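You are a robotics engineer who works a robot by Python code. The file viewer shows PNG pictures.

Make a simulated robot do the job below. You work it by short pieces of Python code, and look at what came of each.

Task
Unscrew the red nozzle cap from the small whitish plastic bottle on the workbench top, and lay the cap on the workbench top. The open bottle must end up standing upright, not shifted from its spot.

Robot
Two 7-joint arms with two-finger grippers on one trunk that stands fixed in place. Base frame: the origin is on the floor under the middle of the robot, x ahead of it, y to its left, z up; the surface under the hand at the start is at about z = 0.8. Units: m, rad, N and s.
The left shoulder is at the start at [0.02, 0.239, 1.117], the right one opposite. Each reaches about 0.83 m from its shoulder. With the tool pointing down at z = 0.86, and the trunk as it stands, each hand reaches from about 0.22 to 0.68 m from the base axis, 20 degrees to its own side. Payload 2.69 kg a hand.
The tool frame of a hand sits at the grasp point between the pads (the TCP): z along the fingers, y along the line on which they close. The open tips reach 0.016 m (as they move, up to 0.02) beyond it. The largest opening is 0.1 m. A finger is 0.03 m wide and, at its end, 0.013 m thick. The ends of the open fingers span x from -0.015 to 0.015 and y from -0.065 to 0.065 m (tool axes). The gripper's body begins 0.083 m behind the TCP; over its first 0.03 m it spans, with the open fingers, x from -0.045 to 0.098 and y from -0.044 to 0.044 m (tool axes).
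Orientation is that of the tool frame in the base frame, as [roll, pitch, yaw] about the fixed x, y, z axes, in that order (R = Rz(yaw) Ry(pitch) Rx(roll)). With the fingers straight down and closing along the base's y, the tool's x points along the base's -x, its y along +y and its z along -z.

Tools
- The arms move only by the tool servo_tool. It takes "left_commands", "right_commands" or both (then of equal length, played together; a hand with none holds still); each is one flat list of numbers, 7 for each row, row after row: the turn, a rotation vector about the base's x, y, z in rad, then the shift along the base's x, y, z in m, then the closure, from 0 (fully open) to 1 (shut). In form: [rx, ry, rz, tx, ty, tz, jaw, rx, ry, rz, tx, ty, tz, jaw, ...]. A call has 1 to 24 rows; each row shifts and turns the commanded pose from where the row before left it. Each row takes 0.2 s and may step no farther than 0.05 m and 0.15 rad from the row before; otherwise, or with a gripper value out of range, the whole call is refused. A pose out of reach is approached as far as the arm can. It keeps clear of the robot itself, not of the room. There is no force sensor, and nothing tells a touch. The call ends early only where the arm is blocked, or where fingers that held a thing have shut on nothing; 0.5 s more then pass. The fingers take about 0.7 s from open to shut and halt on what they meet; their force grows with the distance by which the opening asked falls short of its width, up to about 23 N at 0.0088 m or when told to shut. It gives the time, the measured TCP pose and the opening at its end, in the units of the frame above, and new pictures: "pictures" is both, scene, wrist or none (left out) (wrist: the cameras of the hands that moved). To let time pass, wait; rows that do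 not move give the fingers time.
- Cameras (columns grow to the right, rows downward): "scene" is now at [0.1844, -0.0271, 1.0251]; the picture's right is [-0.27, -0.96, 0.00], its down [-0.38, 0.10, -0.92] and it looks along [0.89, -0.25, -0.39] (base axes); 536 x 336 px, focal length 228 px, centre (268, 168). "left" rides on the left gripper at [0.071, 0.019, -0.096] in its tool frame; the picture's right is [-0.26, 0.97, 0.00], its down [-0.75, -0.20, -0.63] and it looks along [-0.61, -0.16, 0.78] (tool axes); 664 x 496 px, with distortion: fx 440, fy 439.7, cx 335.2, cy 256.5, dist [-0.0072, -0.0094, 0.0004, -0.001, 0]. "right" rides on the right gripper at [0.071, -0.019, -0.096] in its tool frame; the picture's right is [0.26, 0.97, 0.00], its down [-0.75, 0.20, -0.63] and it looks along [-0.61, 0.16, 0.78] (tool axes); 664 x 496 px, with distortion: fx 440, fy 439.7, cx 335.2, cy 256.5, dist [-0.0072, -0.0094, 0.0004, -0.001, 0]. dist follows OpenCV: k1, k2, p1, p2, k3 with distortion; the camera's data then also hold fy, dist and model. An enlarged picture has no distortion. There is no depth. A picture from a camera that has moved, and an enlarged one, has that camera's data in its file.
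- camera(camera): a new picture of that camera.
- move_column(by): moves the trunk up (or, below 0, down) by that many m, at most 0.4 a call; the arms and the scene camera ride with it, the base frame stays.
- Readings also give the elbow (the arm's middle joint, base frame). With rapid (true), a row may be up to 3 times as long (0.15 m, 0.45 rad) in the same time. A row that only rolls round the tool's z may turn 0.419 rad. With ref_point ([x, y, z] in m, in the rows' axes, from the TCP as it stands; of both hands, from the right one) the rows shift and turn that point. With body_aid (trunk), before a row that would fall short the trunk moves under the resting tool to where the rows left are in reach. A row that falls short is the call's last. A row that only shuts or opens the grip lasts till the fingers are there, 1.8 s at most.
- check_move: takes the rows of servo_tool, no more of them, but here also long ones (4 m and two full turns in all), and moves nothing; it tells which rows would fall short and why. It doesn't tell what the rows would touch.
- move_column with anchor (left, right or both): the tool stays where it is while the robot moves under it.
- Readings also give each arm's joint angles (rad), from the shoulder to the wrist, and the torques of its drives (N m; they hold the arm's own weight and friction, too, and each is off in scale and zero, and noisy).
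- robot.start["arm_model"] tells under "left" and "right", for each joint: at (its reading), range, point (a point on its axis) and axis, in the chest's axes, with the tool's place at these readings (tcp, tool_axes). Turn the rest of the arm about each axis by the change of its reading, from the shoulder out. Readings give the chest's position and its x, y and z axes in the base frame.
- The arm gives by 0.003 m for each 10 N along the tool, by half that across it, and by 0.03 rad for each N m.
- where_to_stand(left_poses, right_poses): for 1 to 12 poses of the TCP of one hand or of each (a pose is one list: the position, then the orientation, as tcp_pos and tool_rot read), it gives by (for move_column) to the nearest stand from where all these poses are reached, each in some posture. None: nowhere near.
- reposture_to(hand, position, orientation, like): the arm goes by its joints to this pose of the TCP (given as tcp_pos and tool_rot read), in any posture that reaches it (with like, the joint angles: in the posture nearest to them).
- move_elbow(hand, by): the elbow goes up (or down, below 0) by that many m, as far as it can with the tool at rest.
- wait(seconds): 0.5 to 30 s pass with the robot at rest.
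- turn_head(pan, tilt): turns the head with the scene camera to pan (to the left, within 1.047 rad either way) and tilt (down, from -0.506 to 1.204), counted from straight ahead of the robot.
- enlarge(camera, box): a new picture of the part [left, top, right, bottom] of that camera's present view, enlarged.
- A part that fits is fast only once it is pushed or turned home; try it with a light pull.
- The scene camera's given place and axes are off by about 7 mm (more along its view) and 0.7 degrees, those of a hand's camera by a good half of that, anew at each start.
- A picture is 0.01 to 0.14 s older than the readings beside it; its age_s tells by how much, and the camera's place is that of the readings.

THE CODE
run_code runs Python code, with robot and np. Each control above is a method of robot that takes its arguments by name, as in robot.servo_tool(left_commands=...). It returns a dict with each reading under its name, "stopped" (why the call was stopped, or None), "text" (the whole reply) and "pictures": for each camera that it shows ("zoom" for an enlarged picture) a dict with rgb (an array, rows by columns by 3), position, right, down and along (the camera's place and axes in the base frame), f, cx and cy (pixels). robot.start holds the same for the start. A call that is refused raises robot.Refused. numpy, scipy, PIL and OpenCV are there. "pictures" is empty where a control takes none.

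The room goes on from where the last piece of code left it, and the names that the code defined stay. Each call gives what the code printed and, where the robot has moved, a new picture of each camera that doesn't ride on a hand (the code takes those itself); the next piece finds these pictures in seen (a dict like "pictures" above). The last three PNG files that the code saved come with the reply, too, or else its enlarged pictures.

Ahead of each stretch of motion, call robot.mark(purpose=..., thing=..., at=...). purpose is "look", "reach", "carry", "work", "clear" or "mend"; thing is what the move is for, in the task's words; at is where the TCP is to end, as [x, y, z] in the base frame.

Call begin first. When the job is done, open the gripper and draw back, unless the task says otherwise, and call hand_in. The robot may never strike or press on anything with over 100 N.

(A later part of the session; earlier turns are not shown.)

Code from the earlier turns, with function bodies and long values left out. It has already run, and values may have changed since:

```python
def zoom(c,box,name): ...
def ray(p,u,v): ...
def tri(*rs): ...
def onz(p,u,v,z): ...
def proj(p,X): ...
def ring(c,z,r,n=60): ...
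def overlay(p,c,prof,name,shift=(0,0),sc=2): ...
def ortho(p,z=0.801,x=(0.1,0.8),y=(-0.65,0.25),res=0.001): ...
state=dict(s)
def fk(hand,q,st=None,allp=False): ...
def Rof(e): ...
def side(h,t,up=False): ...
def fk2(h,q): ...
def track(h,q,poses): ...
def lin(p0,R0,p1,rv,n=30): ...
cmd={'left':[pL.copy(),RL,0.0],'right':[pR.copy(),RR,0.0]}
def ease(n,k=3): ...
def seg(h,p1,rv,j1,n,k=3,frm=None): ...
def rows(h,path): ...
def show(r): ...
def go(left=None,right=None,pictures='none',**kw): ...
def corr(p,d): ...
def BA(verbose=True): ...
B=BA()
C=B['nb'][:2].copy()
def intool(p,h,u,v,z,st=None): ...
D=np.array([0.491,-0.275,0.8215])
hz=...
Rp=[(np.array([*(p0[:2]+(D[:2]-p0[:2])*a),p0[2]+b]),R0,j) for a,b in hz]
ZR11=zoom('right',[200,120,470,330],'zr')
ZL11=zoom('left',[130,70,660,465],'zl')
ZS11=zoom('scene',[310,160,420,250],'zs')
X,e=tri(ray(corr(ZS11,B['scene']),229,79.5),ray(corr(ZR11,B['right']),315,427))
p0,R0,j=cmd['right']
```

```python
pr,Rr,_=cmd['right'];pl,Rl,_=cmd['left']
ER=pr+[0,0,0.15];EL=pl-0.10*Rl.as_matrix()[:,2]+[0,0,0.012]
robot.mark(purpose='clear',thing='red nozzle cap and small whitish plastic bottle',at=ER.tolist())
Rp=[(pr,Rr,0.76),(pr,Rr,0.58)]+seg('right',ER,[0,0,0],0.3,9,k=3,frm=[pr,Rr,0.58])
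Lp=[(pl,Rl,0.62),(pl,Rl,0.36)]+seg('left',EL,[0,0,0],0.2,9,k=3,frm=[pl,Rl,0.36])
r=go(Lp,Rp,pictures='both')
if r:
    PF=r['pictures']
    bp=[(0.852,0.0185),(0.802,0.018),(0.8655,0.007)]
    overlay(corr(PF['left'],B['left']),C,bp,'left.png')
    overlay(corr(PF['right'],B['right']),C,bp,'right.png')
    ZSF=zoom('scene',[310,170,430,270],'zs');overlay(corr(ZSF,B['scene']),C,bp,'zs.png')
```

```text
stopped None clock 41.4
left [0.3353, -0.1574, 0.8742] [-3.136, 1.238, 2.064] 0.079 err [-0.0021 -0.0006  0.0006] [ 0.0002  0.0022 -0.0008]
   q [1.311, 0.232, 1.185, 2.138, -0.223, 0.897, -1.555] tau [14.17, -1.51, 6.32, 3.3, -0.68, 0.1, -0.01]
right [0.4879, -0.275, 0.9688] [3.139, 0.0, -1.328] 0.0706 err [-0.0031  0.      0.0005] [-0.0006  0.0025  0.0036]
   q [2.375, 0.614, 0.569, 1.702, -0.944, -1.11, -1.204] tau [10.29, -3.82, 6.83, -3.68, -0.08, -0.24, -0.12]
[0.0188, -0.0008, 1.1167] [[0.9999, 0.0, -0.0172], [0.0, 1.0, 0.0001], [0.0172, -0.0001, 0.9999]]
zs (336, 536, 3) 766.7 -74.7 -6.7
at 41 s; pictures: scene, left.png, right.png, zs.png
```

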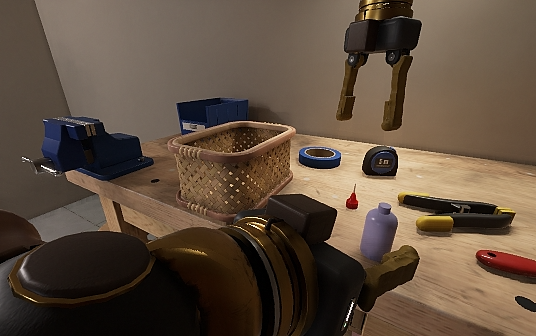

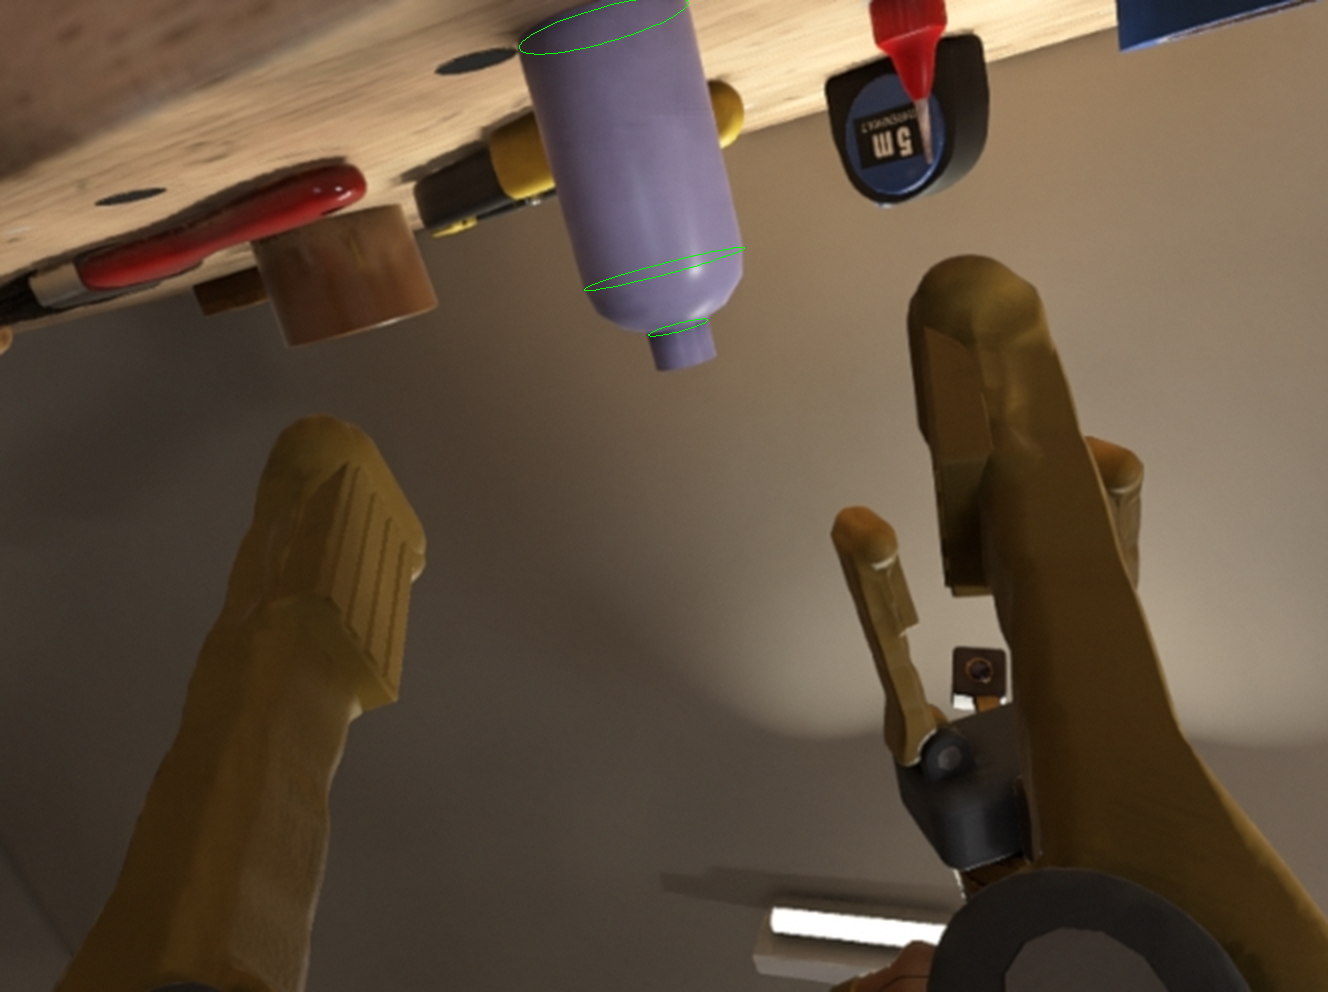

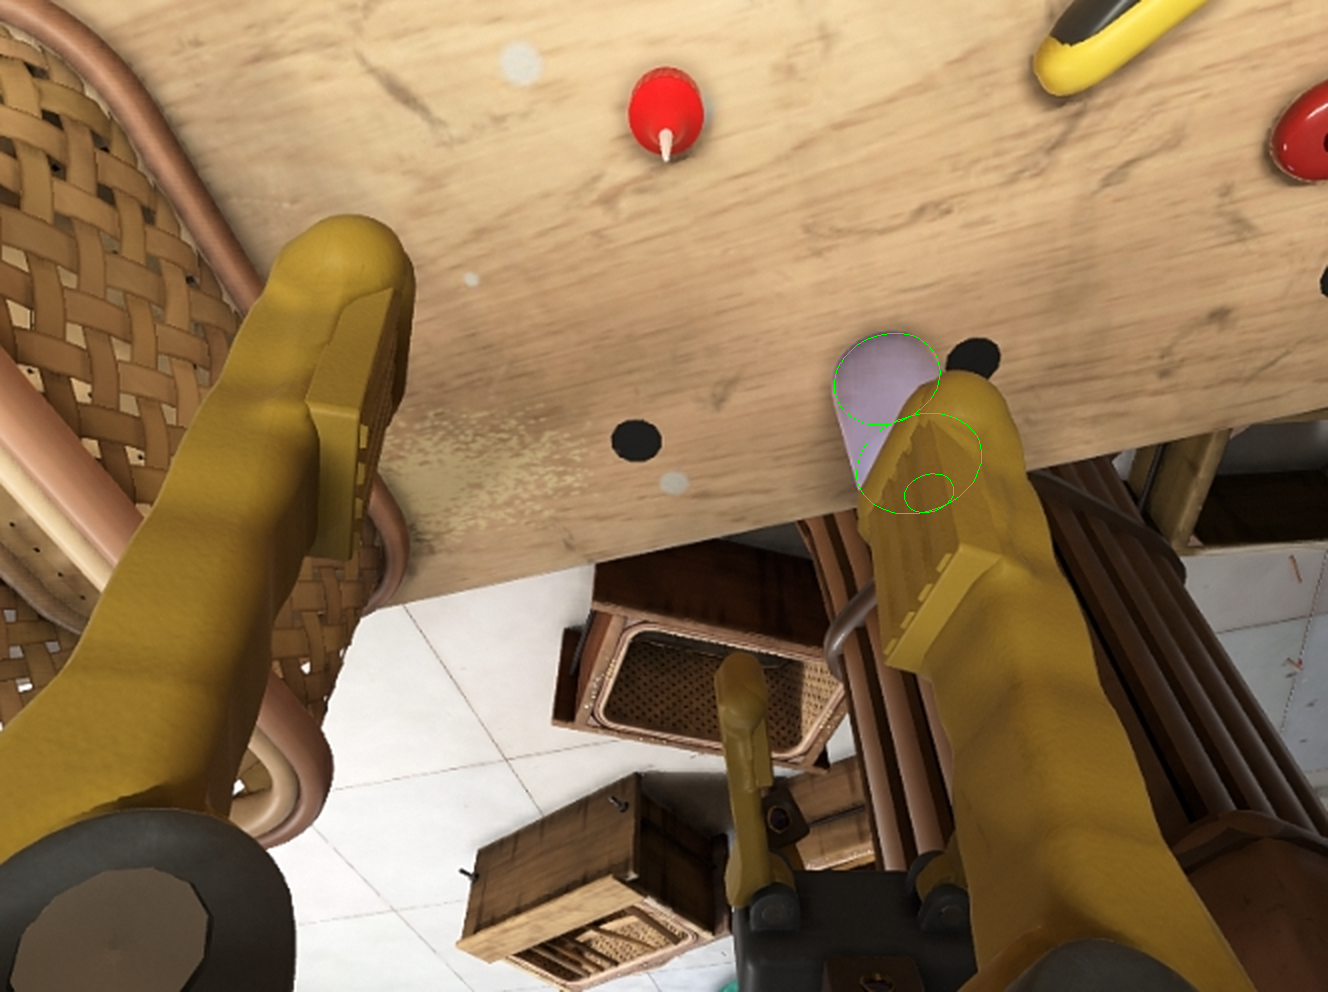

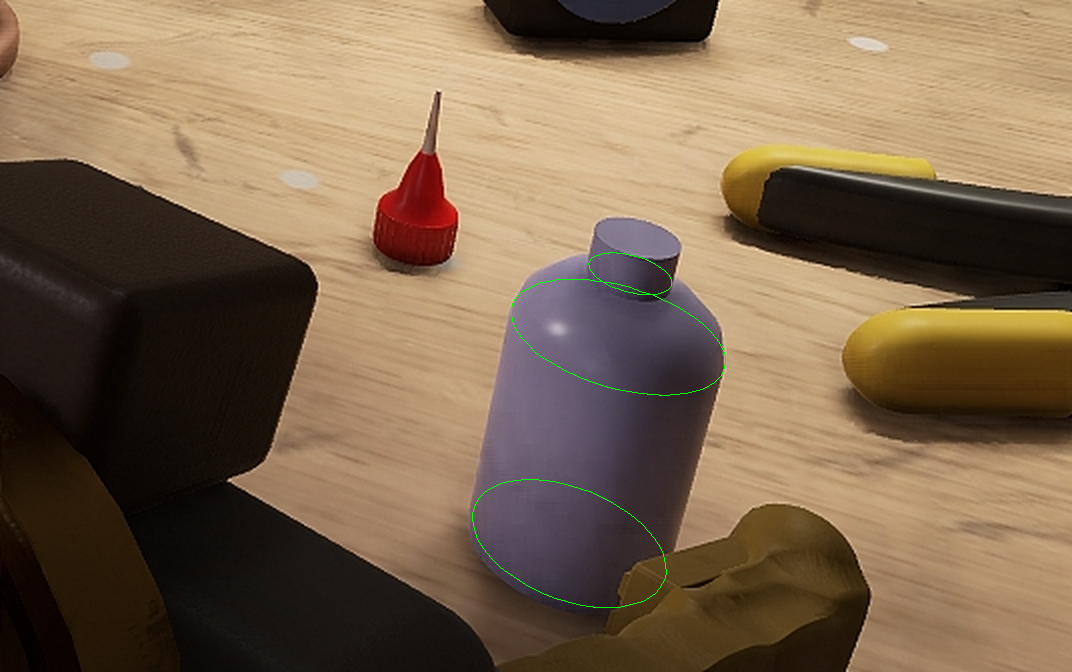

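Request:
hand_in()

```text
Handed in.
```

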